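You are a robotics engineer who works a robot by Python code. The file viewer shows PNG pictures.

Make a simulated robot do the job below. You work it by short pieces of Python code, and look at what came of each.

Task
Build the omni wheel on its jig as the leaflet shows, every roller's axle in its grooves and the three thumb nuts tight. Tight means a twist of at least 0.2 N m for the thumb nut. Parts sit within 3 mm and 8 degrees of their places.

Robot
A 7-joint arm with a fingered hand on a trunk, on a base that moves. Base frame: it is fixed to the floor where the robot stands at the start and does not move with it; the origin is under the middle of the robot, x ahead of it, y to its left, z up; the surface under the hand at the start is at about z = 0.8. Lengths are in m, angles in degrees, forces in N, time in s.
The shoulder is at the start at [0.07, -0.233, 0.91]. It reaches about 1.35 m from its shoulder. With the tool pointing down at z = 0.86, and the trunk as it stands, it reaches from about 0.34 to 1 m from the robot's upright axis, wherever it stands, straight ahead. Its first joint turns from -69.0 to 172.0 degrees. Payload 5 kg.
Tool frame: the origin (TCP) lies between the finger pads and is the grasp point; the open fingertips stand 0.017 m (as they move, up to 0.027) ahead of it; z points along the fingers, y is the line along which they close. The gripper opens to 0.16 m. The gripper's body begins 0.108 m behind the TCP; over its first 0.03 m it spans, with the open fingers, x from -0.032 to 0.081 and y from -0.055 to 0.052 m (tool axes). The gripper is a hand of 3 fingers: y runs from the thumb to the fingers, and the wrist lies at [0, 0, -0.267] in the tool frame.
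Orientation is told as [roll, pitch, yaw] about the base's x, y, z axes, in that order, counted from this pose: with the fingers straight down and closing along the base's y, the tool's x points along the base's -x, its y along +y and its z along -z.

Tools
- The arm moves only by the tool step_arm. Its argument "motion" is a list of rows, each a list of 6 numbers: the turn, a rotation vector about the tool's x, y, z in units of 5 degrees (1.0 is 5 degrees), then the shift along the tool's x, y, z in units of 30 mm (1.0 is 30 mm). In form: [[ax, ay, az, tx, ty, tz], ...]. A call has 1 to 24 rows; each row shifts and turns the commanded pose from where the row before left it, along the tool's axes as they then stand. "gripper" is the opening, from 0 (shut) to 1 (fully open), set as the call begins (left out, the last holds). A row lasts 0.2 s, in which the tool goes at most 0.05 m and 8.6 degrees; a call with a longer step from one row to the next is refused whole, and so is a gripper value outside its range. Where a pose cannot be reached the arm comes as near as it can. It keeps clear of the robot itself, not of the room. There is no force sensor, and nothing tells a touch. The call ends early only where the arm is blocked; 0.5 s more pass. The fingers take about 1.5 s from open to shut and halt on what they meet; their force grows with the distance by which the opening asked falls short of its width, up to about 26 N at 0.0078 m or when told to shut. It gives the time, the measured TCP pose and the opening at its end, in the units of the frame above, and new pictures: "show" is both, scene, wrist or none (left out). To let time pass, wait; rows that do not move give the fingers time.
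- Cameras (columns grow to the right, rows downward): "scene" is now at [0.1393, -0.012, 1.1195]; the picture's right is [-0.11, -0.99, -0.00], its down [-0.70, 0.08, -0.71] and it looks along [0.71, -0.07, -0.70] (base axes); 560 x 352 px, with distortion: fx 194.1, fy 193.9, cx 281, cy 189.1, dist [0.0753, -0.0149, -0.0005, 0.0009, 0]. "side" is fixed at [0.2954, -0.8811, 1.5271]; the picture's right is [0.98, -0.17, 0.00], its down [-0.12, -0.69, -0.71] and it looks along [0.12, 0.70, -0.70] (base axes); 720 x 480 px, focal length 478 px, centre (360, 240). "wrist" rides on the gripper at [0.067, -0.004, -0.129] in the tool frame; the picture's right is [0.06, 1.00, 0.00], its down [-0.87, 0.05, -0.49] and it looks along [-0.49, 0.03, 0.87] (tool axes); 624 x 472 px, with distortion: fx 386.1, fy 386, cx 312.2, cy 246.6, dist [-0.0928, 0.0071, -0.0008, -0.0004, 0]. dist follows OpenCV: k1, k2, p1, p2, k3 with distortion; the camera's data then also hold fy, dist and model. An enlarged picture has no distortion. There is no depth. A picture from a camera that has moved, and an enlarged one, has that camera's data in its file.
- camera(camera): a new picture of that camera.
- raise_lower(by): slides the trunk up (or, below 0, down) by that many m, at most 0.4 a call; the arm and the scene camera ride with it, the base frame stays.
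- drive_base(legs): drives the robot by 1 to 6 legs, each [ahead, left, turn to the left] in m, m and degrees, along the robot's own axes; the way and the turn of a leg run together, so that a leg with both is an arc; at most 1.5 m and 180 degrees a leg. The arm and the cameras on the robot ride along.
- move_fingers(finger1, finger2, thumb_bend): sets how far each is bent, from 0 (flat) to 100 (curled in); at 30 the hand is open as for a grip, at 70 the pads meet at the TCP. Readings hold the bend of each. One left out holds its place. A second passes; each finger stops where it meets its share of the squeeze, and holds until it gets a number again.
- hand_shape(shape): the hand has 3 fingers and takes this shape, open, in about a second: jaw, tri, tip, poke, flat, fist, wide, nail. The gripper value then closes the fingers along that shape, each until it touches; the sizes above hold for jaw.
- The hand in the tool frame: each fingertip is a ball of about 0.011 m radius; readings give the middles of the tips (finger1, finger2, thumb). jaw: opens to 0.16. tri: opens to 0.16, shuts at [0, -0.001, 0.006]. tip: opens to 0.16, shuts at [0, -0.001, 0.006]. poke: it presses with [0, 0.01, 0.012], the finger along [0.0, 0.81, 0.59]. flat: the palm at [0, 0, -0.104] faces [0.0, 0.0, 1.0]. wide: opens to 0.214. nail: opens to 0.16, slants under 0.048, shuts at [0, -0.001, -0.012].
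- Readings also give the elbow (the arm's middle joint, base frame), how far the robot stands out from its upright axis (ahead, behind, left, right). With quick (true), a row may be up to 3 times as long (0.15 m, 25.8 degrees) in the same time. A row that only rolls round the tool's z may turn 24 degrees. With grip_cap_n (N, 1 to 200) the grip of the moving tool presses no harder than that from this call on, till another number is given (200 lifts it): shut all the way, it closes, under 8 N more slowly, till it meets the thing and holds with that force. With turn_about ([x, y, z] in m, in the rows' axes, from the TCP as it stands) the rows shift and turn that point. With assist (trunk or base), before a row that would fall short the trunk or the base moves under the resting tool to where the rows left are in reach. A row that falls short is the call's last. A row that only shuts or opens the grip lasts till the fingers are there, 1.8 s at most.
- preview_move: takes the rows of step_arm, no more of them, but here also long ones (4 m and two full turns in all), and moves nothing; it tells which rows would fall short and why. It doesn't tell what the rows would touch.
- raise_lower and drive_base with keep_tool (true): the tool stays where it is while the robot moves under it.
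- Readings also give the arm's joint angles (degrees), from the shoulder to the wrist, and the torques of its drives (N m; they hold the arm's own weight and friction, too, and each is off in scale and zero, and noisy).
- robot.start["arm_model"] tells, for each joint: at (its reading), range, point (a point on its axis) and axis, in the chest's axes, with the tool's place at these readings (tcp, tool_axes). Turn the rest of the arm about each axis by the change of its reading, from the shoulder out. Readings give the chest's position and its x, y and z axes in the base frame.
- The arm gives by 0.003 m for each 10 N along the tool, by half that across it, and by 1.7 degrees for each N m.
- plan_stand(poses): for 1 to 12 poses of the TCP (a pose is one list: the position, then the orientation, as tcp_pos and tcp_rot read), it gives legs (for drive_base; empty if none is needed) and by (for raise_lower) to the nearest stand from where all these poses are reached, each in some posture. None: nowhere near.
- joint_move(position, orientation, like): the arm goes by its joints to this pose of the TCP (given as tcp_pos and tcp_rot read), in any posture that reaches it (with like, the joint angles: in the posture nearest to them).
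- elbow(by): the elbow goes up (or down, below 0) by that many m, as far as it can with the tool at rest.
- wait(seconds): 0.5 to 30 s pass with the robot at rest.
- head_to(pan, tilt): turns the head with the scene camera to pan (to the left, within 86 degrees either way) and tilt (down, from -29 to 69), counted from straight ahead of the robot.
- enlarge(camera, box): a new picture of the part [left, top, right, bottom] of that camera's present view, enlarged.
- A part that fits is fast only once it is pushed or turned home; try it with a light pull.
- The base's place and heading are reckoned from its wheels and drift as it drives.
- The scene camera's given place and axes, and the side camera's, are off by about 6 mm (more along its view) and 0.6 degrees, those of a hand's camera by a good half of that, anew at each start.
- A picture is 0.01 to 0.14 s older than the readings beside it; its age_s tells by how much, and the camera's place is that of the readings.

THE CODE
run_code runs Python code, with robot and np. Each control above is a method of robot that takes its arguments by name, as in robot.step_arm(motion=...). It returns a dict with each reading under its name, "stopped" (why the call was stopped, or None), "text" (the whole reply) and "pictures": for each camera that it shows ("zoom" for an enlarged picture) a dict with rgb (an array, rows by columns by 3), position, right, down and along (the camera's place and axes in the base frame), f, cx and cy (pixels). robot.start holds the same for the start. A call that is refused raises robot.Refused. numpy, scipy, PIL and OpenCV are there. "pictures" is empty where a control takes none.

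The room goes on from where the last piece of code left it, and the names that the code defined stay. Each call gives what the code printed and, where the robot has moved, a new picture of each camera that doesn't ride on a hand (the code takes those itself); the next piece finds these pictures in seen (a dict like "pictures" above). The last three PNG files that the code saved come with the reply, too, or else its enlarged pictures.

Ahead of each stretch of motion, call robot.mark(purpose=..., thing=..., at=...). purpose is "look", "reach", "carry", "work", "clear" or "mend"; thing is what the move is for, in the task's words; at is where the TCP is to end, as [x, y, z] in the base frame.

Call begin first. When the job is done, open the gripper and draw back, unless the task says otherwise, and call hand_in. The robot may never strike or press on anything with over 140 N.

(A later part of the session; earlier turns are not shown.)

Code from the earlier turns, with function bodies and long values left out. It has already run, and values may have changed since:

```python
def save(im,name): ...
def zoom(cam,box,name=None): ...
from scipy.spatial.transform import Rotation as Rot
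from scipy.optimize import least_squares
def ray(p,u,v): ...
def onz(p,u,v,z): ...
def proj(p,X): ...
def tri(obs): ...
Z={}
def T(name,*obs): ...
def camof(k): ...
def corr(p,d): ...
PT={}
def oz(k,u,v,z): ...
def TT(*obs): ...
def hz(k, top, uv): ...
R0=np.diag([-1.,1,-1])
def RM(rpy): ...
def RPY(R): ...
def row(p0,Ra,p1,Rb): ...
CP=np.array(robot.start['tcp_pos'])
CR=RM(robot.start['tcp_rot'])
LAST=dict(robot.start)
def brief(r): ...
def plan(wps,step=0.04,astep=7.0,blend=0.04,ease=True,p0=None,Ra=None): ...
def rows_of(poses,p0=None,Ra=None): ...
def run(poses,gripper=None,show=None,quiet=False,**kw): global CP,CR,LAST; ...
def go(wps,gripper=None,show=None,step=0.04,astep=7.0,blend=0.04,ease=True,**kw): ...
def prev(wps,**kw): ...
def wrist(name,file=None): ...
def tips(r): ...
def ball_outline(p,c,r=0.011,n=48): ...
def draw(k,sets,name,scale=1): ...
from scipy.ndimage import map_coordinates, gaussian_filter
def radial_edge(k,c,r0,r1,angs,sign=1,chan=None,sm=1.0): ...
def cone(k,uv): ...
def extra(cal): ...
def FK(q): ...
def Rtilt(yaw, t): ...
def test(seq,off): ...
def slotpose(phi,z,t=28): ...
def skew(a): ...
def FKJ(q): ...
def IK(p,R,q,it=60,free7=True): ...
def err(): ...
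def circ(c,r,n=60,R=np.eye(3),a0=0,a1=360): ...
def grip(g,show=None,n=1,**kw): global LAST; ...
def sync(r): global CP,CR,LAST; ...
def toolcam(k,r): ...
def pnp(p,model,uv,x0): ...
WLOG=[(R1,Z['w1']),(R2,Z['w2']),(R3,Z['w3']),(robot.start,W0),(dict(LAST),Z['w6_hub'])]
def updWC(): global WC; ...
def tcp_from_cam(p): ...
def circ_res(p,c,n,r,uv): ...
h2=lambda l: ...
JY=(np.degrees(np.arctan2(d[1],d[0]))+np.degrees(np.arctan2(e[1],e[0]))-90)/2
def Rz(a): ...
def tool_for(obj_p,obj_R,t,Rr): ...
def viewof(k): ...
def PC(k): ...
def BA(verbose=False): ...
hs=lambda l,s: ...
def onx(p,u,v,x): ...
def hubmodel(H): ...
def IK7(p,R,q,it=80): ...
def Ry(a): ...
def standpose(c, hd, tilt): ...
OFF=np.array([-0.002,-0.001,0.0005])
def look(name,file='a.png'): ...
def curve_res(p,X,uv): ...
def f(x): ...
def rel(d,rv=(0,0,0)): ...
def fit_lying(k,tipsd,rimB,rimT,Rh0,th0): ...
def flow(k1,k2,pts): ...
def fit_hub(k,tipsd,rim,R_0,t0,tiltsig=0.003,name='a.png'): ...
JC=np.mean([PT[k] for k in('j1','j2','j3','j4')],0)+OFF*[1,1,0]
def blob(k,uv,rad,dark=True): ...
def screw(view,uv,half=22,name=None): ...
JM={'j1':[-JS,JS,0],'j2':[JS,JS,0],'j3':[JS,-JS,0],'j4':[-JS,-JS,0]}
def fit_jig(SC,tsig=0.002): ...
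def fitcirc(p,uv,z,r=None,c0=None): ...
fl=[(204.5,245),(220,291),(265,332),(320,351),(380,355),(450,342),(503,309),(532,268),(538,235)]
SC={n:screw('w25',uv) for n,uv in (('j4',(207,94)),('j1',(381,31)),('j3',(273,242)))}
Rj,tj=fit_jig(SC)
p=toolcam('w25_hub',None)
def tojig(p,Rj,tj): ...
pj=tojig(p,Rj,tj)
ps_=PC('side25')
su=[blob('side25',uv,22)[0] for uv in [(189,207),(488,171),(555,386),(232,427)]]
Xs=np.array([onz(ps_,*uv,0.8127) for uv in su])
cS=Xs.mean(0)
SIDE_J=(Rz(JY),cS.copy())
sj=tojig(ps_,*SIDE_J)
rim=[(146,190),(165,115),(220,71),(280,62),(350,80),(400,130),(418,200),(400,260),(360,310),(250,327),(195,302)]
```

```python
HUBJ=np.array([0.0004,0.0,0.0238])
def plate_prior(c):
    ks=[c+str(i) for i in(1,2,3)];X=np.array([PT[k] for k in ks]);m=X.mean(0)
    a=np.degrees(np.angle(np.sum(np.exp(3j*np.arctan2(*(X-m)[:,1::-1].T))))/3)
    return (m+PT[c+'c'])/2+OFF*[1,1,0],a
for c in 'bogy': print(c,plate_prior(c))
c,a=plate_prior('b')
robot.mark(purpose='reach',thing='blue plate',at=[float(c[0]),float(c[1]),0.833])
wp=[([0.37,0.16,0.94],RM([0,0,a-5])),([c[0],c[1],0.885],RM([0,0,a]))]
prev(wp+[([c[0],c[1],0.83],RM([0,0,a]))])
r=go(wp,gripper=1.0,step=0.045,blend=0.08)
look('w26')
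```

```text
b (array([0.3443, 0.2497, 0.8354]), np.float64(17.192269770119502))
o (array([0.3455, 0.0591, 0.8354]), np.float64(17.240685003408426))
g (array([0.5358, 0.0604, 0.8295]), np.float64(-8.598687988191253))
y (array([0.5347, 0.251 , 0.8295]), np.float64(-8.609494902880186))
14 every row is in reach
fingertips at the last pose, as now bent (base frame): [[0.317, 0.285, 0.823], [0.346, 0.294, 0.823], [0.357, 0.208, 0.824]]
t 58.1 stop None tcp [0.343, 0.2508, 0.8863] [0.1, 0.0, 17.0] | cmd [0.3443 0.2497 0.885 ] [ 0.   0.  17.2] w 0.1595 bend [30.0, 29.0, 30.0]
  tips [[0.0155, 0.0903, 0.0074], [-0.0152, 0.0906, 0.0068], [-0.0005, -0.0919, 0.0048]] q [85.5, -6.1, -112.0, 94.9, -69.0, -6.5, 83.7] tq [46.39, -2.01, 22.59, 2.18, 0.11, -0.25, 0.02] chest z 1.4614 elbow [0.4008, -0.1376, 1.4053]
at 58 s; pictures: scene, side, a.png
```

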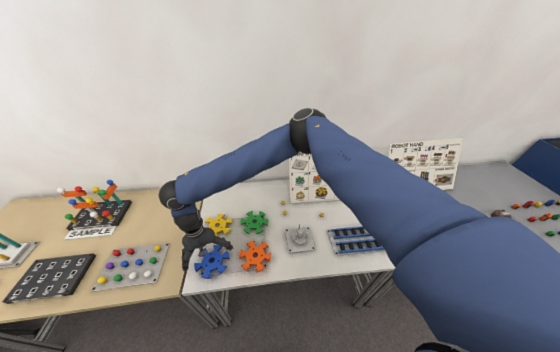

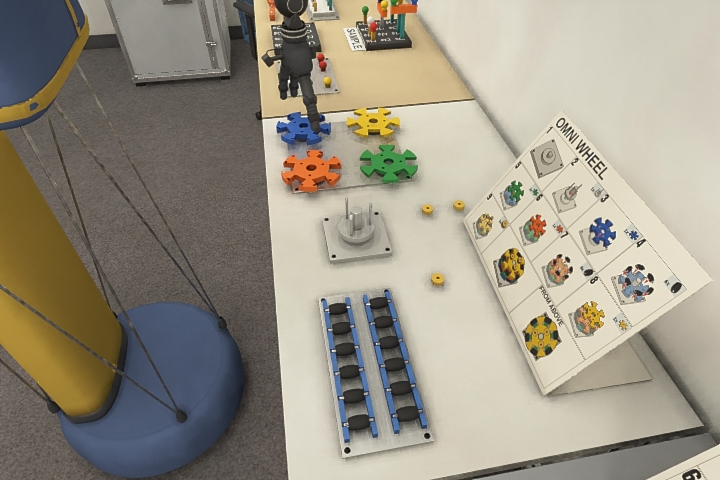

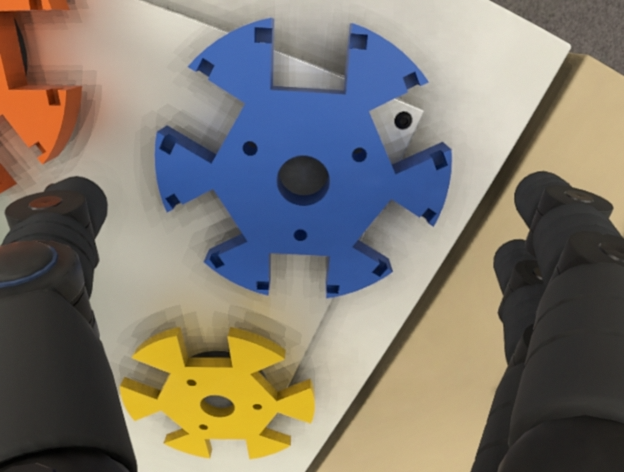

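```python
PD=np.array([0.0725,0.017,0.042,0.0129,0.0035])  # outer r, slot half width, slot bottom, bore r, hole r
def plate_pts(D,ph0,grooves):
    Ro,w,rb,rc,rh=D;P=[];N=[];T=[]
    for k in range(6):
        a=np.radians(ph0+60*k);u=np.array([np.cos(a),np.sin(a)]);v=np.array([-u[1],u[0]])
        for s in np.linspace(-0.8,0.8,7): P.append(u*rb+v*w*s);N.append(u);T.append(2)
        for sg in(-1,1):
            for f_ in np.linspace(0.1,0.55 if grooves else 0.9,5): P.append(u*(rb+f_*0.028)+v*w*sg);N.append(-v*sg);T.append(1)
        for b in np.radians(np.linspace(19,41,9) if grooves else np.linspace(16,44,9)): e=np.array([np.cos(a+b),np.sin(a+b)]);P.append(e*Ro);N.append(e);T.append(0)
    for b in np.radians(np.arange(0,360,15)): e=np.array([np.cos(b),np.sin(b)]);P.append(e*rc);N.append(-e);T.append(3)
    for k in range(3):
        c=0.03*np.array([np.cos(k*2*np.pi/3),np.sin(k*2*np.pi/3)])
        for b in np.radians(np.arange(0,360,30)): e=np.array([np.cos(b),np.sin(b)]);P.append(c+e*rh);N.append(-e);T.append(4)
    z=np.zeros((len(P),1));return np.hstack([P,z]),np.hstack([N,z]),np.array(T)
def edge_search(im,uv,nv,rng,ref,tol=30,inner=3.0):
    """first step away from the top face's colour, going outward"""
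    s=np.arange(-rng-inner,rng+4,0.25);U=uv[:,None,:]+s[None,:,None]*nv[:,None,:]
    pr=np.stack([map_coordinates(im[...,c],[U[...,1],U[...,0]],order=1,mode='constant',cval=-999) for c in range(3)],-1)
    out=np.full(len(uv),np.nan)
    for i in range(len(uv)):
        c0=pr[i,:6].mean(0)
        if pr[i].min()<0 or np.linalg.norm(c0/c0.sum()-ref/ref.sum())>0.05 or abs(c0.sum()/ref.sum()-1)>0.22: continue
        d=np.linalg.norm(pr[i]-c0,axis=1);j=np.nonzero(d>14)[0]
        if not len(j) or j[0]<5 or j[0]>len(s)-12: continue
        j=j[0];g=np.linalg.norm(np.gradient(pr[i],axis=0),axis=1);a,b=max(0,j-6),min(len(s),j+12)
        m=a+g[a:b].argmax();w=g[max(0,m-4):m+5]**2;out[i]=(s[max(0,m-4):m+5]*w).sum()/w.sum()
    return out
def fit_plate(k,p,R,t,ph0,grooves,free=False,tsig=0.003,name='a.png',rngs=(0.004,0.002,0.001,0.0008),quiet=False):
    im=gaussian_filter(Z[k]['rgb'].astype(float),(0.6,0.6,0));D=PD.copy();R_0=R.copy();x=np.r_[0,0,0,t,D]
    for rng in rngs:
        R=R_0@Rot.from_rotvec(x[:3]).as_matrix();t=x[3:6];D=x[6:]
        P,N,T=plate_pts(D,ph0,grooves);X=P@R.T+t;uv=proj(p,X)
        tv=proj(p,X+np.cross([0,0,1],N)@R.T*1e-4)-uv;nv=np.c_[tv[:,1],-tv[:,0]];nv/=np.linalg.norm(nv,axis=1)[:,None]
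        nv*=np.sign(((proj(p,X+N@R.T*1e-4)-uv)*nv).sum(1))[:,None]
        q=proj(p,circ(t,0.0205,24,R));ref=np.median([map_coordinates(im[...,c],[q[:,1],q[:,0]],order=1) for c in range(3)],axis=1)
        sc=p['f']/np.linalg.norm(t-p['position']);o=edge_search(im,uv,nv,max(2.5,rng*sc),ref);ok=~np.isnan(o);E=uv+nv*o[:,None]
        def f(y):
            P2=plate_pts(y[6:] if free else PD,ph0,grooves)[0];e=((proj(p,P2[ok]@(R_0@Rot.from_rotvec(y[:3]).as_matrix()).T+y[3:6])-E[ok])*nv[ok]).sum(1)
            return np.r_[e/0.5,y[:2]/tsig,(y[6:]-PD)/(0.002 if free else 1e-5)]
        s=least_squares(f,x,x_scale=0.001,loss='cauchy',f_scale=max(1.5,rng*sc/3));x=s.x
    R=R_0@Rot.from_rotvec(x[:3]).as_matrix();t=x[3:6];e=s.fun[:ok.sum()]*0.5
    if not quiet: print('plate n',ok.sum(),'inl',(np.abs(e)<1).sum(),'mad',np.median(np.abs(e)).round(2),'t',t,'rot',np.degrees(x[:3]).round(2),*(['D',x[6:]] if free else []))
    if name: draw(k,[proj(p,plate_pts(x[6:],ph0,grooves)[0]@R.T+t),E[ok]],name,1.6)
    return R,t,x[6:]
Z['w26_pl']=zoom('wrist',[140,5,470,310])
tp,tR=tcp_from_cam(Z['w26'])
Rp,tpl,D=fit_plate('w26_pl',toolcam('w26_pl',None),tR.T@Rz(a),tR.T@(c-tp),0,True,free=True)
print(tp+tR@tpl,np.degrees(Rot.from_matrix(R0.T@Rp).as_rotvec()))
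```

```text
plate n 210 inl 206 mad 0.1 t [-0.0016 -0.0028  0.0502] rot [ 0.05 -0.25  0.05] D [0.0729 0.0168 0.042  0.013  0.0035]
[0.3455 0.2474 0.8357] [-0.0436 -0.1621  0.2083]
at 58 s; pictures: a.png
```

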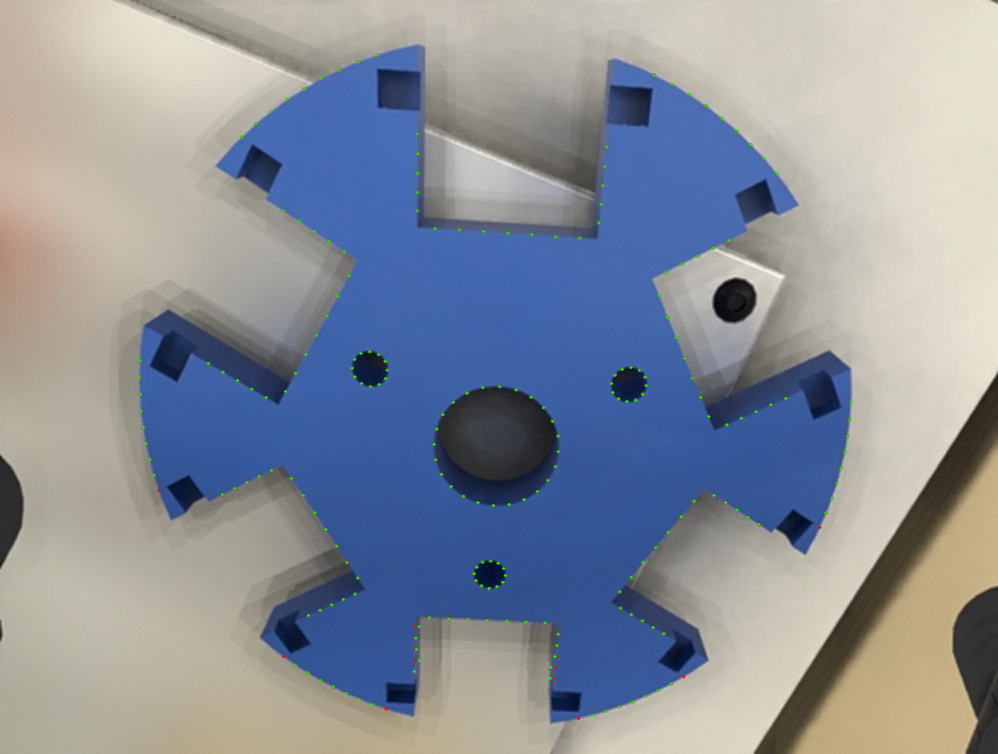

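```python
PD=np.array([0.0729,0.0168,0.042,0.013,0.0035])
pp=tojig(toolcam('w26_pl',None),Rp,tpl)
for uv in hs([(377,70),(418,71),(377,108),(418,110),(653,89),(650,126),(612,86),(608,122)],1.6): print(onz(pp,*uv,0))
def yaw_err(Rp,Rwant): return np.degrees(Rot.from_matrix(Rp@Rwant.T).as_rotvec())
ye=yaw_err(Rp,R0);print(ye)
r=go([rel([tpl[0],tpl[1]-0.0007,0.02],[0,0,ye[2]]),rel([tpl[0],tpl[1]-0.0007,tpl[2]+0.0012],[0,0,ye[2]])],step=0.02)
r=grip(0,grip_cap_n=14)
Z['w27_pl']=zoom('wrist',[90,0,530,390]);WLOG.append((dict(LAST),Z['w27_pl']))
Rp,tpl,D=fit_plate('w27_pl',toolcam('w27_pl',None),R0,np.array([0,0.0007,-0.001]),0,True,tsig=0.01)
Z['side27']=zoom('side',[265,85,355,160],'b.png')
```

```text
[-0.0666 -0.0237  0.    ]
[-0.0669 -0.0167  0.    ]
[-0.0609 -0.0238  0.    ]
[-0.061  -0.0166  0.    ]
[-0.0667  0.0239  0.    ]
[-0.0611  0.0241  0.    ]
[-0.0667  0.0168  0.    ]
[-0.0612  0.0167  0.    ]
[ 0.0436 -0.1621 -0.2083]
t 59.2 stop None tcp [0.3455, 0.2476, 0.8327] [0.1, 0.1, 17.7] | cmd [0.3469 0.2469 0.8336] [ 0.   0.  17.4] w 0.1595 bend [30.0, 29.0, 30.0]
  tips [[0.0155, 0.0903, 0.0074], [-0.0152, 0.0906, 0.0068], [-0.0005, -0.0919, 0.0048]] q [82.4, -6.6, -115.0, 91.5, -66.0, -8.4, 80.5] tq [47.16, -3.27, 20.24, 2.89, 0.06, -0.22, 0.07] chest z 1.4623 elbow [0.3964, -0.1359, 1.374]
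t 60.5 stop None tcp [0.3458, 0.2473, 0.8332] [0.0, 0.0, 17.7] | cmd [0.3469 0.2469 0.8336] [ 0.   0.  17.4] w 0.1412 bend [35.0, 35.0, 35.0]
  tips [[0.0145, 0.0796, 0.0059], [-0.0145, 0.0803, 0.007], [0.0008, -0.0823, 0.0046]] q [82.5, -6.5, -115.0, 91.6, -66.1, -8.4, 80.5] tq [47.76, -5.2, 19.57, 2.49, 0.05, -0.14, -0.22] chest z 1.4623 elbow [0.3964, -0.1359, 1.374]
plate n 158 inl 153 mad 0.1 t [ 0.0008  0.0002 -0.001 ] rot [-0.01 -0.16 -0.28]
at 61 s; pictures: scene, side, a.png, b.png
```

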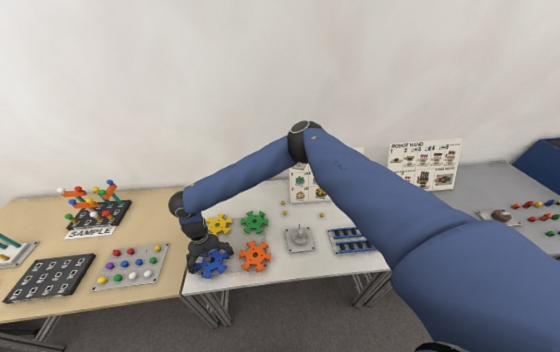

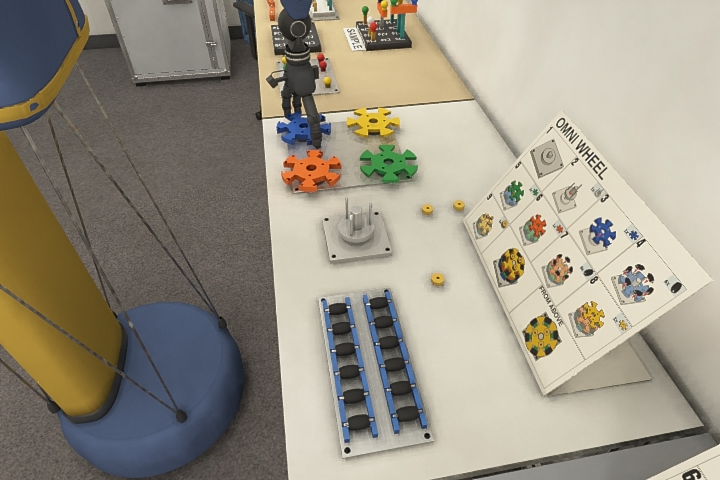

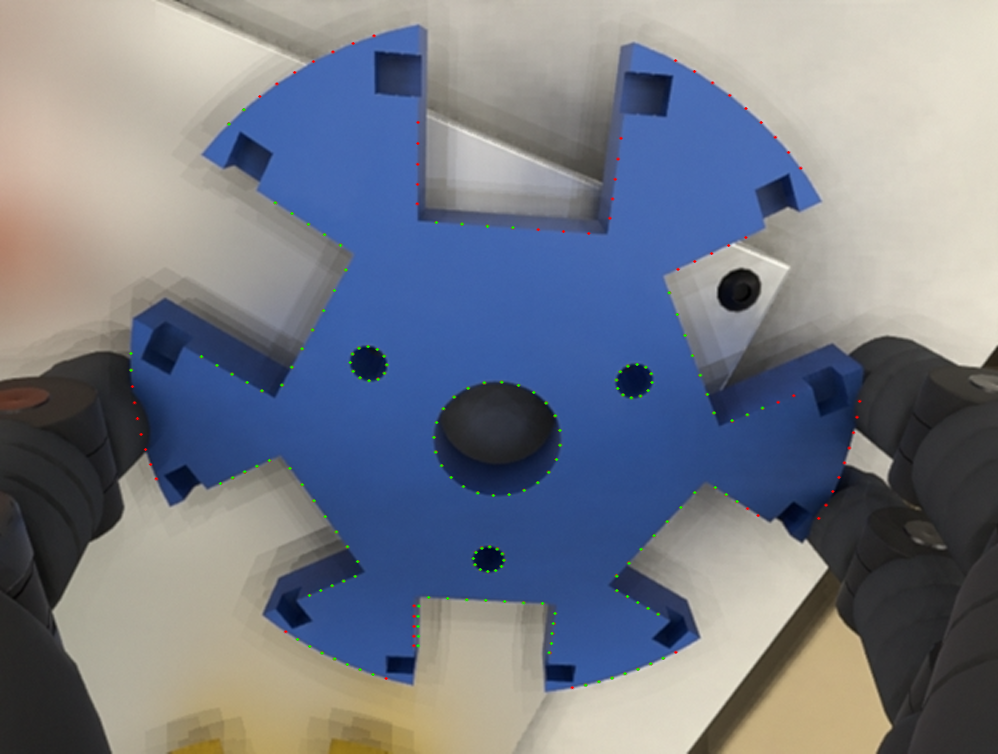

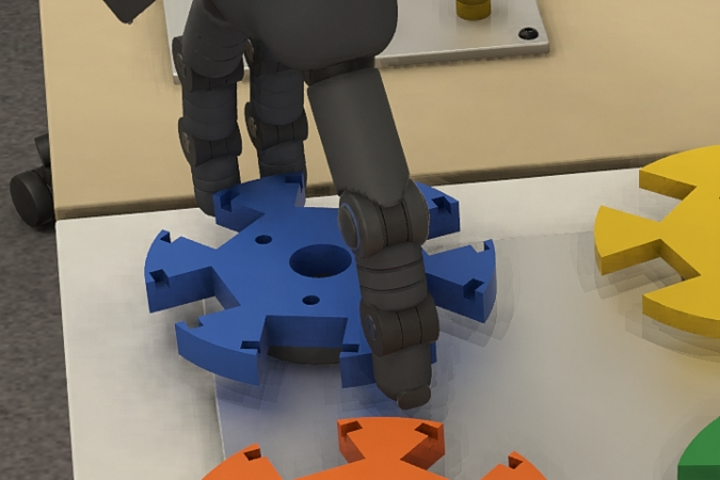

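```python
JW=np.array([0.4175,-0.1611,0.8124])  # jig screw centre in the reckoned frame
robot.mark(purpose='carry',thing='blue plate',at=[0.418,-0.161,0.85])
r=go([(CP+[0,0,0.02],CR)],step=0.012)
Z['w28_pl']=zoom('wrist',[90,0,530,390])
Rp2,tpl2,D=fit_plate('w28_pl',toolcam('w28_pl',None),Rp,tpl,0,True,tsig=0.01,name=None)
assert np.linalg.norm(tpl2-tpl)<0.0015
Rp,tpl=Rp2,tpl2
p1,Rb=tool_for(JW+[0.0004,0,0.082+0.0144+0.008],Rz(JY),tpl,Rp);print(p1,RPY(Rb))
wp=[(np.r_[CP[:2]+[0.005,-0.03],0.93],CR),(p1+[-0.008,0.04,0.015],Rb),(p1,Rb)]
r=go(wp,step=0.04,blend=0.05)
look('w29')
Z['w29_pl']=zoom('wrist',[90,0,530,390])
Z['side29']=zoom('side',[305,165,405,268],'c.png')
```

```text
t 62.0 stop None tcp [0.3459, 0.2456, 0.8536] [0.1, 0.0, 17.7] | cmd [0.3469 0.2469 0.8536] [ 0.   0.  17.4] w 0.1385 bend [36.0, 36.0, 36.0]
  tips [[0.0152, 0.0788, 0.0064], [-0.0151, 0.0787, 0.007], [0.0008, -0.0823, 0.0046]] q [83.6, -6.1, -113.8, 93.1, -67.2, -7.8, 81.5] tq [47.74, -3.61, 21.51, 3.32, 0.15, -0.43, -0.05] chest z 1.4623 elbow [0.3972, -0.1416, 1.3863]
plate n 154 inl 153 mad 0.12 t [ 0.0007 -0.0001 -0.0011] rot [-0.    0.29 -0.01]
[ 0.4186 -0.1609  0.9157] [ 0.0076 -0.1294  0.5915]
t 65.2 stop None tcp [0.4187, -0.1616, 0.9162] [0.0, -0.2, 0.6] | cmd [ 0.4186 -0.1609  0.9157] [ 0.  -0.1  0.6] w 0.1384 bend [36.0, 36.0, 36.0]
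  tips [[0.0152, 0.0788, 0.0064], [-0.0151, 0.0787, 0.007], [0.0008, -0.0823, 0.0046]] q [92.0, 35.4, -117.1, 114.0, -65.7, -9.1, 75.8] tq [44.87, 0.1, 19.12, 2.24, -0.1, -0.26, -0.19] chest z 1.4593 elbow [0.3242, -0.5319, 1.4581]
at 65 s; pictures: scene, side, a.png, c.png
```

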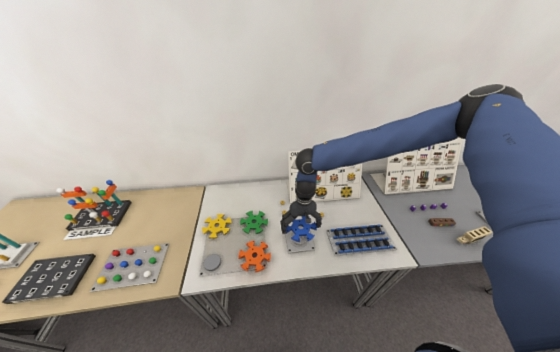

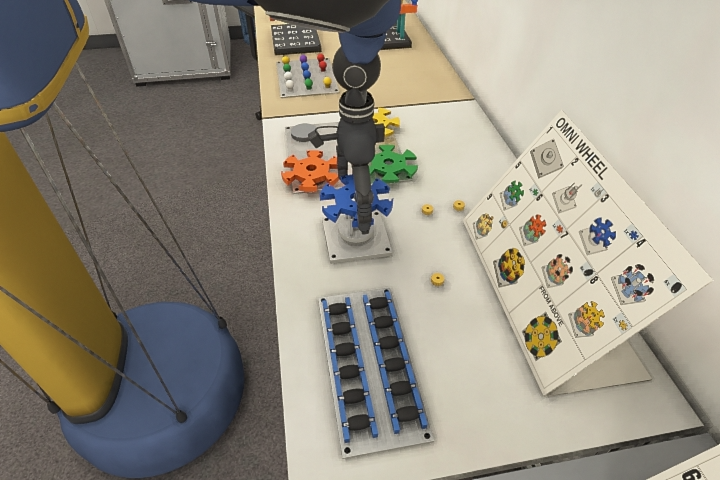

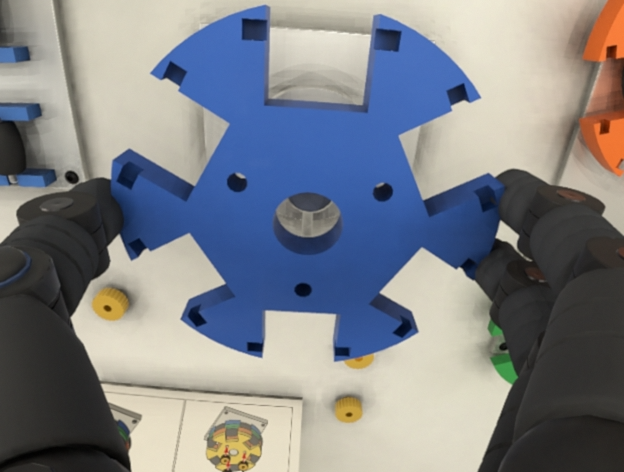

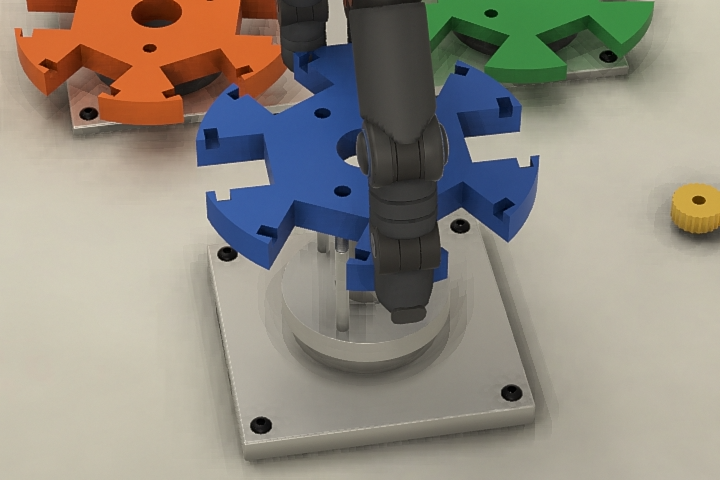

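```python
def nuthole(k,uv,rad):
    im=Z[k]['rgb'].astype(float);u,v=int(round(uv[0])),int(round(uv[1]));w=im[v-rad:v+rad+1,u-rad:u+rad+1,0]
    ref=np.percentile(w,75);wt=np.clip((ref-w-0.08*ref)/(0.15*ref),0,1);yy,xx=np.mgrid[-rad:rad+1,-rad:rad+1];wt*=(xx**2+yy**2<=rad**2)
    return np.array([u+(wt*xx).sum()/wt.sum(),v+(wt*yy).sum()/wt.sum()])
def blob_sub(k,uv,rad):
    g=Z[k]['rgb'].astype(float).mean(2);u,v=int(round(uv[0])),int(round(uv[1]));w=g[v-rad:v+rad+1,u-rad:u+rad+1]
    hi,lo=np.percentile(w,70),np.percentile(w,8);wt=np.clip((0.8*hi-w)/(0.8*hi-lo-25),0,1);yy,xx=np.mgrid[-rad:rad+1,-rad:rad+1];wt*=(xx**2+yy**2<=rad**2)
    return np.array([u+(wt*xx).sum()/wt.sum(),v+(wt*yy).sum()/wt.sum()])
# landmarks in the jig frame, from the view w25 (whose pose the screws gave)
pj=tojig(toolcam('w25',None),Rj,tj)
LM={'k2':onz(pj,*blob_sub('w25',(50,98),10),-0.0068),'n3':onz(pj,*nuthole('w25',(206,347),6),0.0036),'n1':onz(pj,*nuthole('w25',(451,375),5),0.0036)}
LM.update({k:np.array(v,float) for k,v in JM.items()})
print(LM,Rz(-JY)@(PT['k2']-JC+OFF*[1,1,0]),Rz(-JY)@(PT['n1']-JC+OFF*[1,1,0]))
def fit_lm(view,obs,tsig=0.002):
    """obs: {name:(key,uv)} -> jig pose in the tool frame"""
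    tp,tR=tcp_from_cam(Z[view]);R_0=tR.T@Rz(JY);t0=tR.T@(JW-tp)
    def f(x):
        R=R_0@Rot.from_rotvec(x[:3]).as_matrix();t=x[3:6];o=[]
        for n,(k,uv) in obs.items():
            p=toolcam(k,None);X=R@LM[n]+t;o+=list((proj(p,X)[0]-uv)*np.linalg.norm(X-p['position'])/p['f']/0.0002)
        return np.r_[o,x[:2]/tsig,x[2]/0.004,(x[3:]-t0)/0.0015]
    s=least_squares(f,np.r_[0,0,0,t0],x_scale=0.001);print('lm res',s.fun.round(1),'world',tp+tR@s.x[3:6])
    return R_0@Rot.from_rotvec(s.x[:3]).as_matrix(),s.x[3:6]
Rj2,tj2=fit_lm('w29',{'k2':screw('w29',(72,177),half=14) if 0 else ('w29',blob_sub('w29',(72,177),8)),'n3':('w29',nuthole('w29',(107,308),6)),'n1':('w29',nuthole('w29',(348,412),5))})
Rp,tpl,D=fit_plate('w29_pl',toolcam('w29_pl',None),Rp,tpl,0,True,tsig=0.01,name=None)
def injig(Rj,tj,R,t): return Rj.T@(t-tj),Rj.T@R
t_,R_=injig(Rj2,tj2,Rp,tpl);print('plate in jig (wrist)',t_,Rot.from_matrix(R_).as_euler('xyz',degrees=True))
Rs_,ts_,D=fit_plate('side29',tojig(PC('side29'),*SIDE_J),R_,t_,0,True,tsig=0.004,name='b.png');print('side',ts_,Rot.from_matrix(Rs_).as_euler('xyz',degrees=True))
Z['w29_bore']=zoom('wrist',[215,20,405,300])
pj=tojig(toolcam('w29_bore',None),Rj2,tj2);hb=HUBJ-[0,0,0.0113]
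draw('w29_bore',[proj(pj,circ(HUBJ,0.038)),proj(pj,circ(hb+[0,0,0.055],0.012)),proj(pj,np.linspace(hb+[0.03,0.003,0.0113],hb+[0.03,0.003,0.0697],20)),proj(pj,np.linspace(hb+[0.03,-0.003,0.0113],hb+[0.03,-0.003,0.0697],20))],'a.png',2)
```

```text
{'k2': array([-0.0914, -0.1601, -0.0068]), 'n3': array([ 0.1341, -0.1508,  0.0036]), 'n1': array([0.2465, 0.0522, 0.0036]), 'j1': array([-0.0561,  0.0561,  0.    ]), 'j2': array([0.0561, 0.0561, 0.    ]), 'j3': array([ 0.0561, -0.0561,  0.    ]), 'j4': array([-0.0561, -0.0561,  0.    ])} [ 0.0312 -0.1588 -0.0062] [0.2468 0.0526 0.0013]
lm res [ -43.8 -160.3  160.6  171.9 -102.6  -13.5   20.1  195.8  -39.8  -57.9   19.3  -26.3] world [ 0.504  -0.1314  0.8519]
plate n 176 inl 171 mad 0.15 t [ 0.0005 -0.0002 -0.0011] rot [ 0.05 -0.    0.02]
plate in jig (wrist) [-0.0981 -0.0439  0.0304] [ -4.3714 -22.1166   9.9387]
plate n 14 inl 7 mad 1.21 t [-0.0975 -0.0267  0.0104] rot [-0.    0.    1.66]
side [-0.0975 -0.0267  0.0104] [ -5.0458 -21.9756  11.7261]
at 65 s; pictures: b.png, a.png
```

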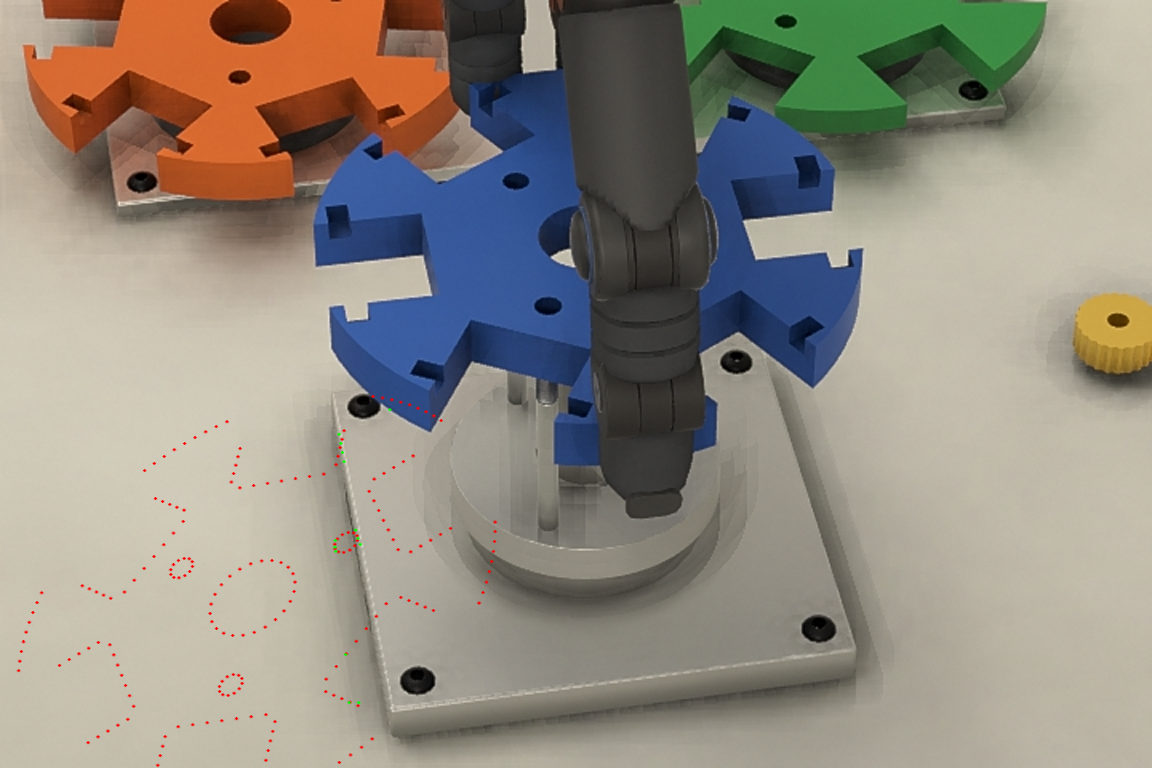

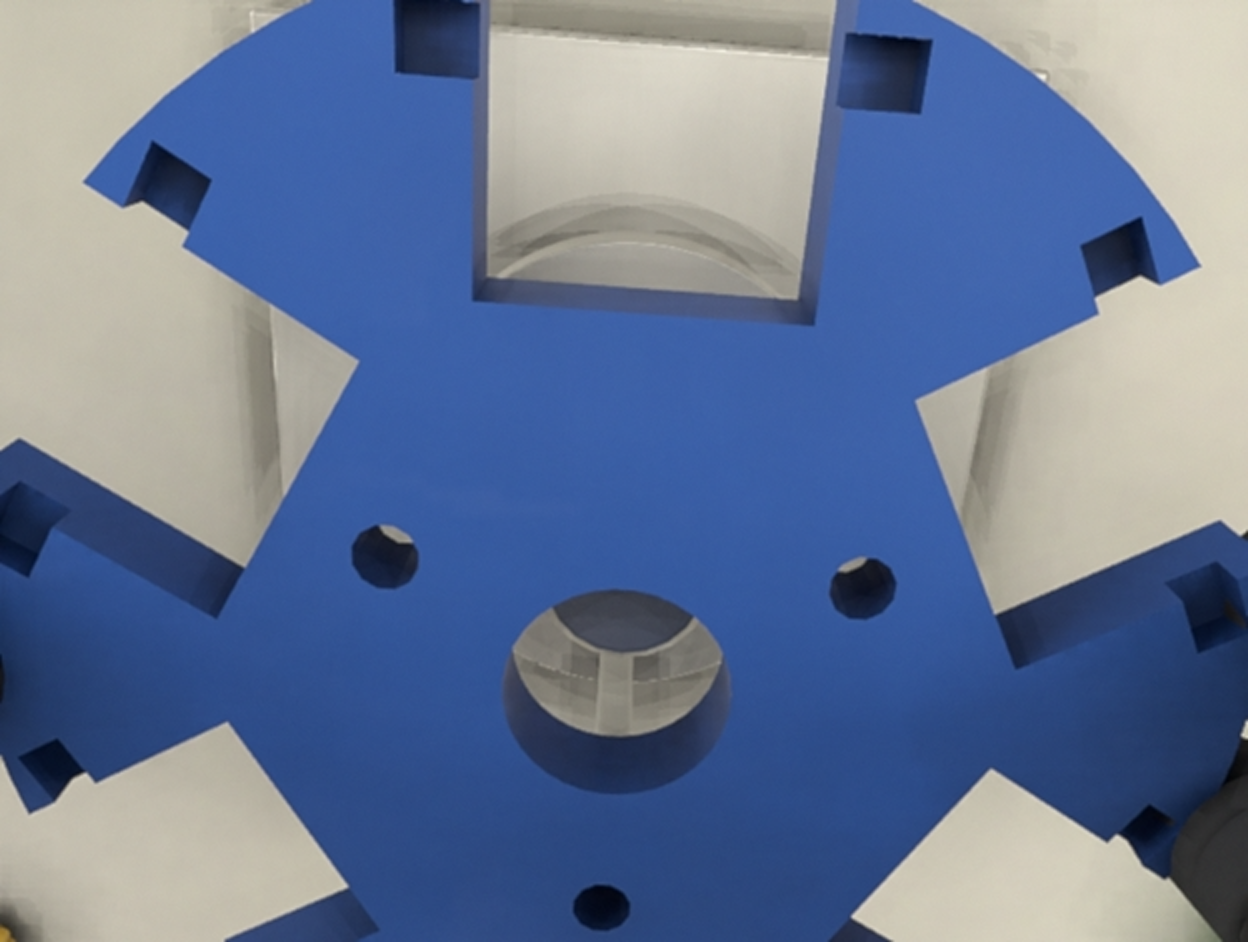

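```python
LM['k1']=LM['k2'].copy()
Ra,ta=fit_lm('w11',{'j4':('w11_jig',blob('w11_jig',(101,65),28)[0]),'j1':('w11_jig',blob('w11_jig',(516,96),28)[0]),'n1':('w11',nuthole('w11',(354,436),5))})
pj=tojig(toolcam('w11',None),Ra,ta)
LM['k2']=onz(pj,*blob_sub('w11',(73,180),9),-0.0068);LM['n2']=onz(pj,*nuthole('w11',(365,383),6),0.0036);print(LM['k2'],LM['n2'])
Rj2,tj2=fit_lm('w29',{'k2':('w29',blob_sub('w29',(72,177),8)),'n3':('w29',nuthole('w29',(107,308),6)),'n1':('w29',nuthole('w29',(348,412),5))})
t_,R_=injig(Rj2,tj2,Rp,tpl);print('plate in jig (wrist)',t_,Rot.from_matrix(R_).as_euler('xyz',degrees=True))
Rs_,ts_,D=fit_plate('side29',tojig(PC('side29'),*SIDE_J),R_,t_,0,True,tsig=0.004,name='b.png');print('side',ts_,Rot.from_matrix(Rs_).as_euler('xyz',degrees=True))
pj=tojig(toolcam('w29_bore',None),Rj2,tj2)
draw('w29_bore',[proj(pj,circ(HUBJ,0.038)),proj(pj,circ(hb+[0,0,0.055],0.012)),proj(pj,np.linspace(hb+[0.03,0.003,0.0113],hb+[0.03,0.003,0.0697],20)),proj(pj,np.linspace(hb+[0.03,-0.003,0.0113],hb+[0.03,-0.003,0.0697],20))],'a.png',2)
```

```text
lm res [-0.3 -0.1  0.2  0.2  0.1 -0.2  0.1 -0.5 -0.1 -0.1  0.1 -0. ] world [ 0.4176 -0.1609  0.8124]
[ 0.0313 -0.1601 -0.0068] [0.1722 0.0513 0.0036]
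lm res [ 0.2  0.7 -0.6 -0.8  0.5 -0.  -0.2 -0.2 -1.  -0.9 -0.4 -0.7] world [ 0.4188 -0.1617  0.8135]
plate in jig (wrist) [ 0.0003 -0.0013  0.1037] [-0.0908  0.0461  0.086 ]
numpy/_core/fromnumeric.py:3860: RuntimeWarning: Mean of empty slice.
  return _methods._mean(a, axis=axis, dtype=dtype,
numpy/_core/_methods.py:144: RuntimeWarning: invalid value encountered in scalar divide
  ret = ret.dtype.type(ret / rcount)
plate n 0 inl 0 mad nan t [-0.0072 -0.0505  0.1459] rot [0.   0.   7.94]
side [-0.0072 -0.0505  0.1459] [-0.0836  0.0582  8.0217]
at 65 s; pictures: b.png, a.png
```

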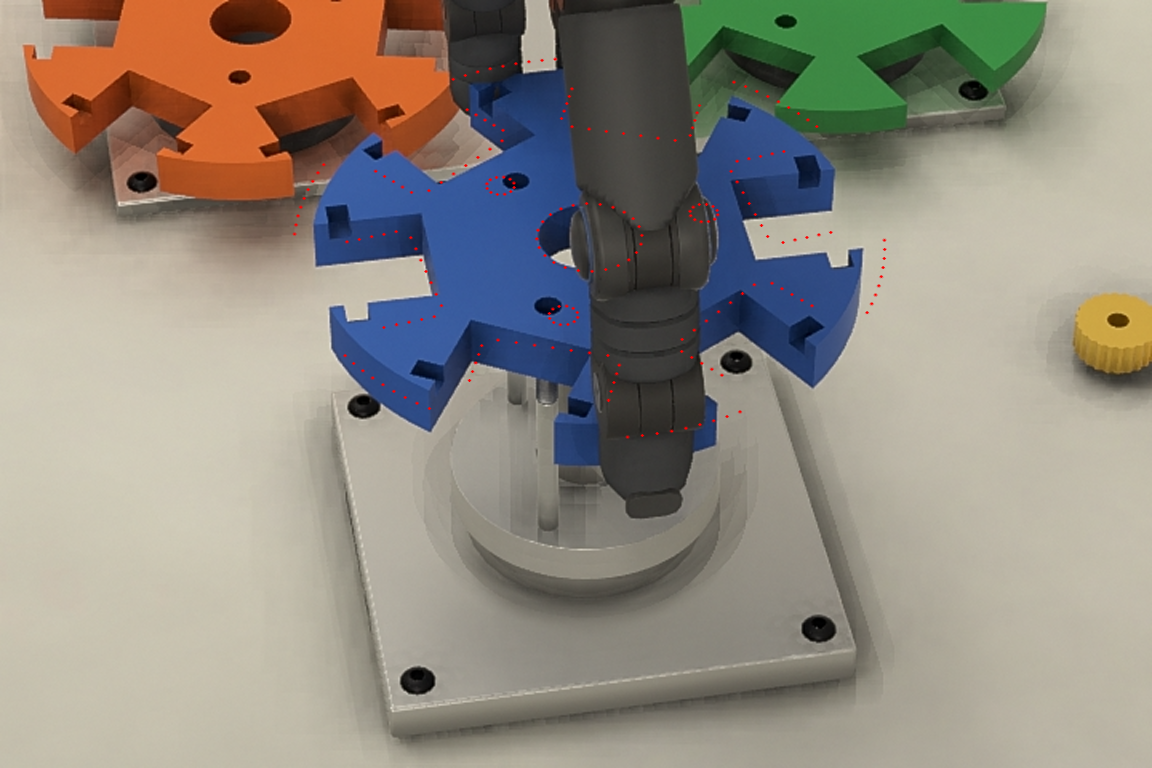

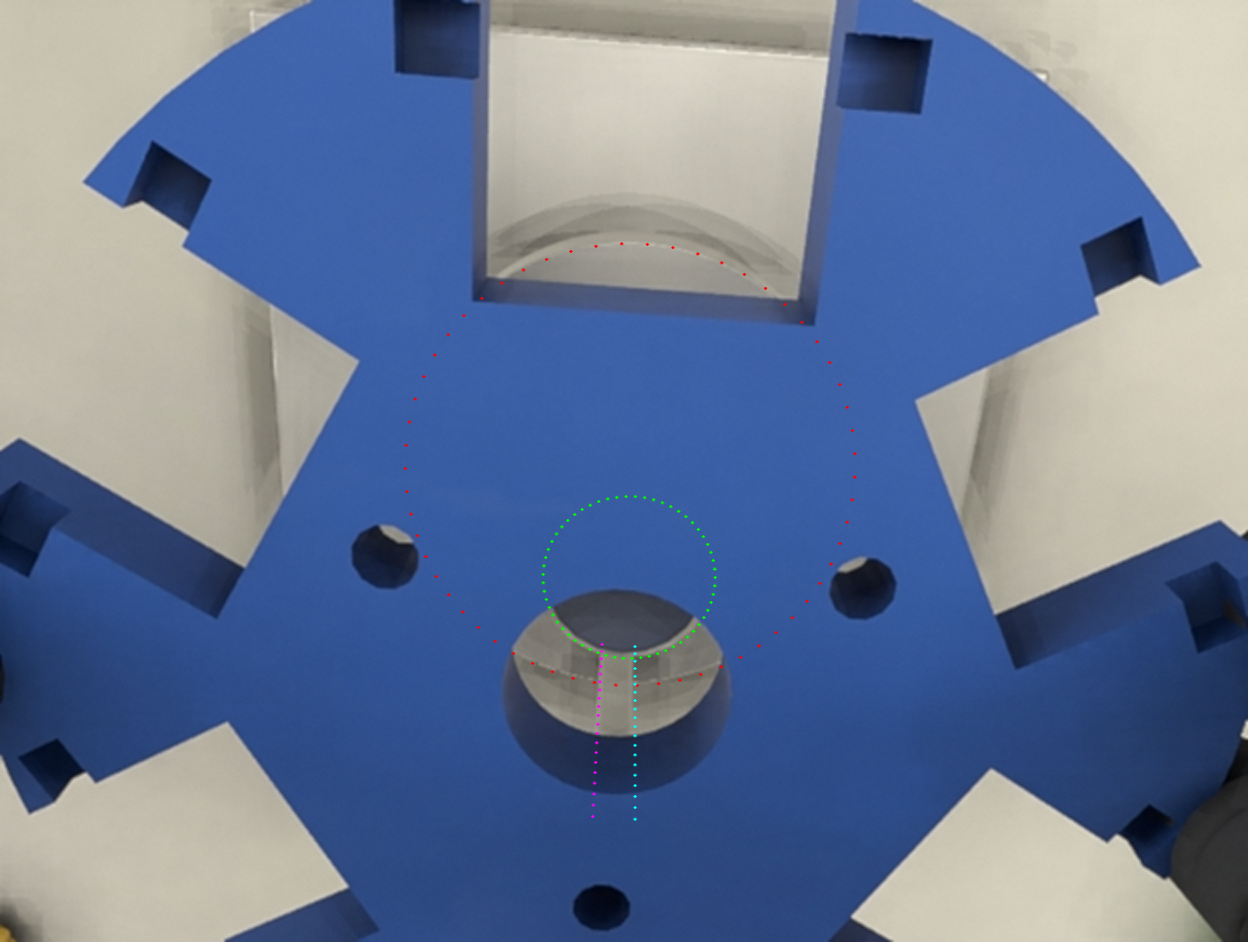

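```python
def fit_plate(k,p,R,t,ph0,grooves,tsig=0.003,name='a.png',rngs=(0.004,0.002,0.001,0.0008),zsig=None):
    im=gaussian_filter(Z[k]['rgb'].astype(float),(0.6,0.6,0));R_0=R.copy();t0=np.array(t,float);x=np.r_[0,0,0,t]
    P,N,T=plate_pts(PD,ph0,grooves)
    for rng in rngs:
        R=R_0@Rot.from_rotvec(x[:3]).as_matrix();t=x[3:6]
        X=P@R.T+t;uv=proj(p,X)
        tv=proj(p,X+np.cross([0,0,1],N)@R.T*1e-4)-uv;nv=np.c_[tv[:,1],-tv[:,0]];nv/=np.linalg.norm(nv,axis=1)[:,None]
        nv*=np.sign(((proj(p,X+N@R.T*1e-4)-uv)*nv).sum(1))[:,None]
        q=proj(p,np.vstack([circ(t,0.0205,24,R),circ(t,0.037,24,R)]));C=np.array([map_coordinates(im[...,c],[q[:,1],q[:,0]],order=1) for c in range(3)]).T
        sat=C.max(1)-C.min(1);ref=np.median(C[sat>0.6*sat.max()],axis=0)
        sc=p['f']/np.linalg.norm(t-p['position']);o=edge_search(im,uv,nv,max(2.5,rng*sc),ref);ok=~np.isnan(o);E=uv+nv*o[:,None]
        def f(y):
            e=((proj(p,P[ok]@(R_0@Rot.from_rotvec(y[:3]).as_matrix()).T+y[3:6])-E[ok])*nv[ok]).sum(1)
            return np.r_[e/0.5,y[:2]/tsig,(y[5]-t0[2])/(zsig or 1)]
        s=least_squares(f,x,x_scale=0.001,loss='cauchy' if not zsig else 'soft_l1',f_scale=max(1.5,rng*sc/3));x=s.x
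    R=R_0@Rot.from_rotvec(x[:3]).as_matrix();t=x[3:6];e=s.fun[:ok.sum()]*0.5
    print('plate n',ok.sum(),'inl',(np.abs(e)<1).sum(),'mad',np.median(np.abs(e)).round(2),'t',t,'rot',np.degrees(x[:3]).round(2))
    if name: draw(k,[proj(p,P@R.T+t),E[ok]],name,1.6)
    return R,t,PD
Rs_,ts_,D=fit_plate('side29',tojig(PC('side29'),*SIDE_J),R_,t_,0,True,tsig=0.004,name='b.png',zsig=1e-5,rngs=(0.002,0.001,0.0008));print('side',ts_,Rot.from_matrix(Rs_).as_euler('xyz',degrees=True))
```

```text
plate n 138 inl 131 mad 0.18 t [ 0.0011 -0.0005  0.1037] rot [ 0.21  0.33 -0.13]
side [ 0.0011 -0.0005  0.1037] [ 0.1216  0.3791 -0.0472]
at 65 s; pictures: b.png
```

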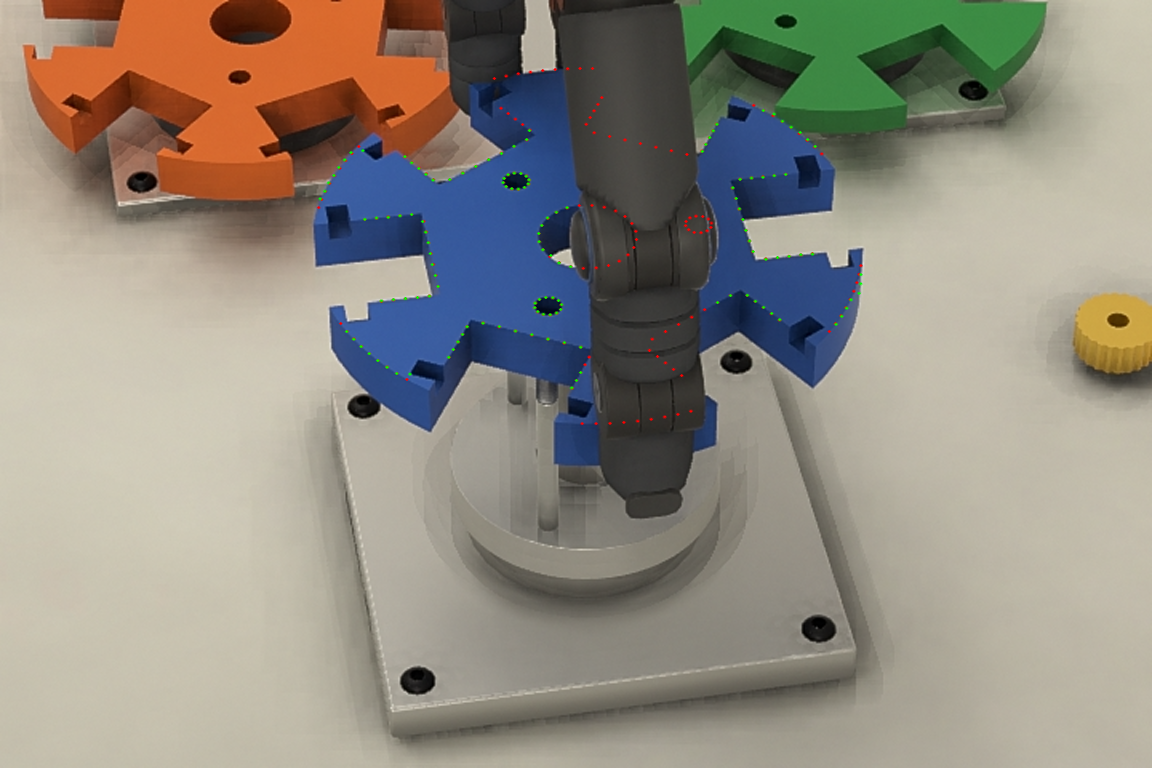

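```python
r=go([(CP+[-0.0003,0.0009,-0.005],CR),(CP+[-0.0003,0.0009,-0.026],CR)],step=0.005,blend=0.001)
Z['w30_pl']=zoom('wrist',[90,0,530,390]);WLOG.append((dict(LAST),Z['w30_pl']))
Rp2,tpl2,D=fit_plate('w30_pl',toolcam('w30_pl',None),Rp,tpl,0,True,tsig=0.02)
```

```text
t 67.7 stop None tcp [0.4187, -0.1605, 0.8898] [-0.3, 0.0, 0.6] | cmd [ 0.4183 -0.16    0.8897] [ 0.  -0.1  0.6] w 0.1378 bend [36.0, 36.0, 36.0]
  tips [[0.0152, 0.0788, 0.0064], [-0.0151, 0.0787, 0.007], [0.0008, -0.0823, 0.0046]] q [89.8, 34.8, -117.5, 112.4, -64.6, -10.7, 74.9] tq [46.96, -0.32, 20.38, 3.91, 0.18, -0.32, 0.04] chest z 1.4593 elbow [0.3298, -0.5269, 1.4409]
plate n 160 inl 148 mad 0.14 t [ 0.0005 -0.0003 -0.0011] rot [-0.02 -0.02  0.01]
at 68 s; pictures: scene, side, a.png
```

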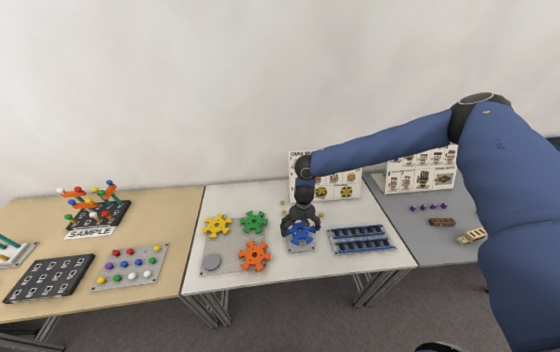

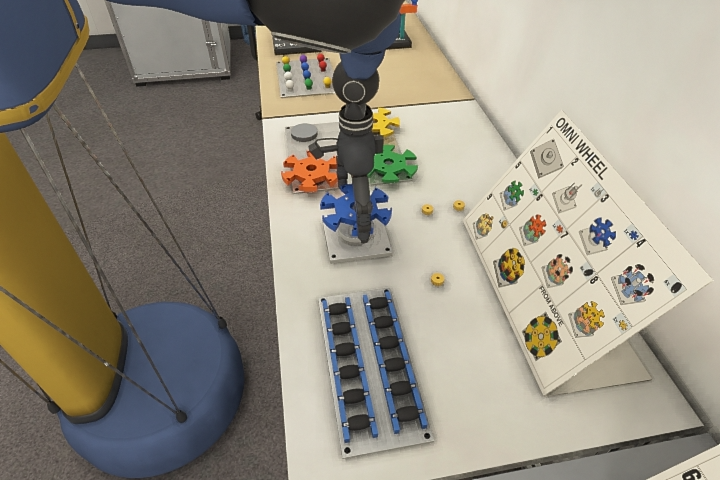

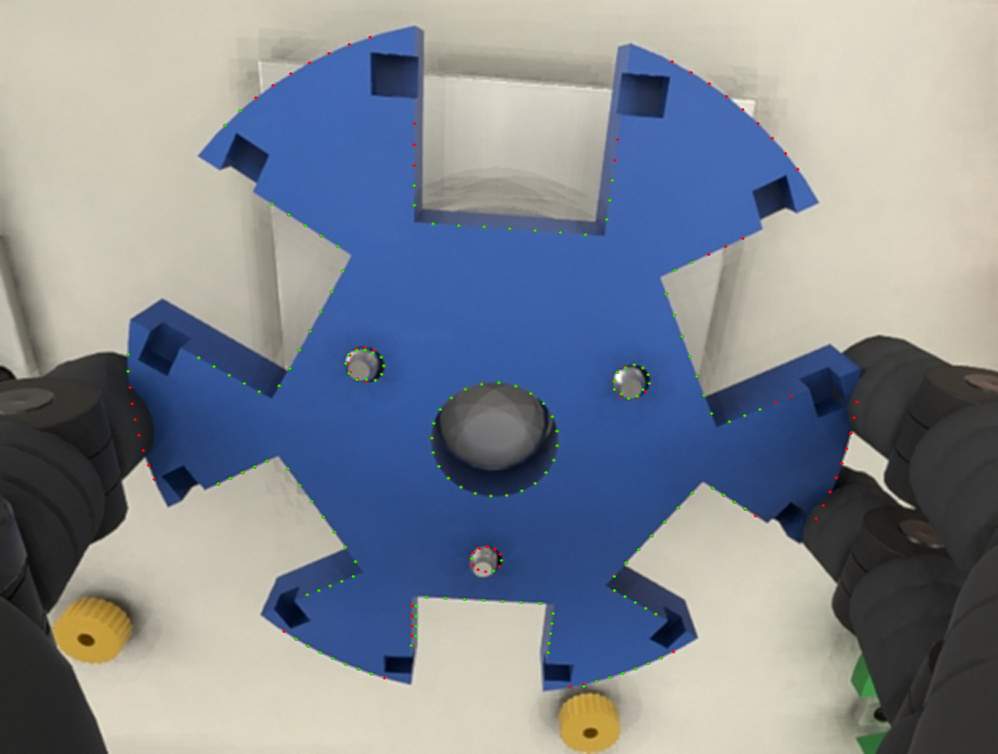

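```python
r=go([(CP+[0,-0.0006,-0.01],CR),(CP+[0,-0.0006,-0.0405],CR)],step=0.01,blend=0.001)
Z['w31_pl']=zoom('wrist',[90,0,530,390]);WLOG.append((dict(LAST),Z['w31_pl']))
Rp2,tpl2,D=fit_plate('w31_pl',toolcam('w31_pl',None),Rp,tpl,0,True,tsig=0.02)
Z['side31']=zoom('side',[305,175,405,268])
Rs_,ts_,D=fit_plate('side31',tojig(PC('side31'),*SIDE_J),np.eye(3),np.array([0.0005,0,0.0382]),0,True,tsig=0.02,name='b.png',zsig=1e-5,rngs=(0.002,0.001,0.0008))
```

```text
t 69.2 stop None tcp [0.4189, -0.1608, 0.8506] [-0.2, 0.0, 0.6] | cmd [ 0.4183 -0.1606  0.8492] [ 0.  -0.1  0.6] w 0.1378 bend [36.0, 36.0, 36.0]
  tips [[0.0152, 0.0788, 0.0064], [-0.0151, 0.0787, 0.007], [0.0008, -0.0823, 0.0046]] q [87.1, 33.9, -118.9, 109.8, -62.1, -12.6, 73.0] tq [46.85, 0.57, 19.76, 4.29, 0.09, -0.19, 0.0] chest z 1.459 elbow [0.3326, -0.5198, 1.4208]
plate n 97 inl 92 mad 0.11 t [ 0.0006 -0.0003 -0.0013] rot [ 0.   -0.33 -0.01]
plate n 82 inl 76 mad 0.15 t [0.0008 0.001  0.0382] rot [-0.03  0.23  0.04]
at 69 s; pictures: scene, side, a.png, b.png
```

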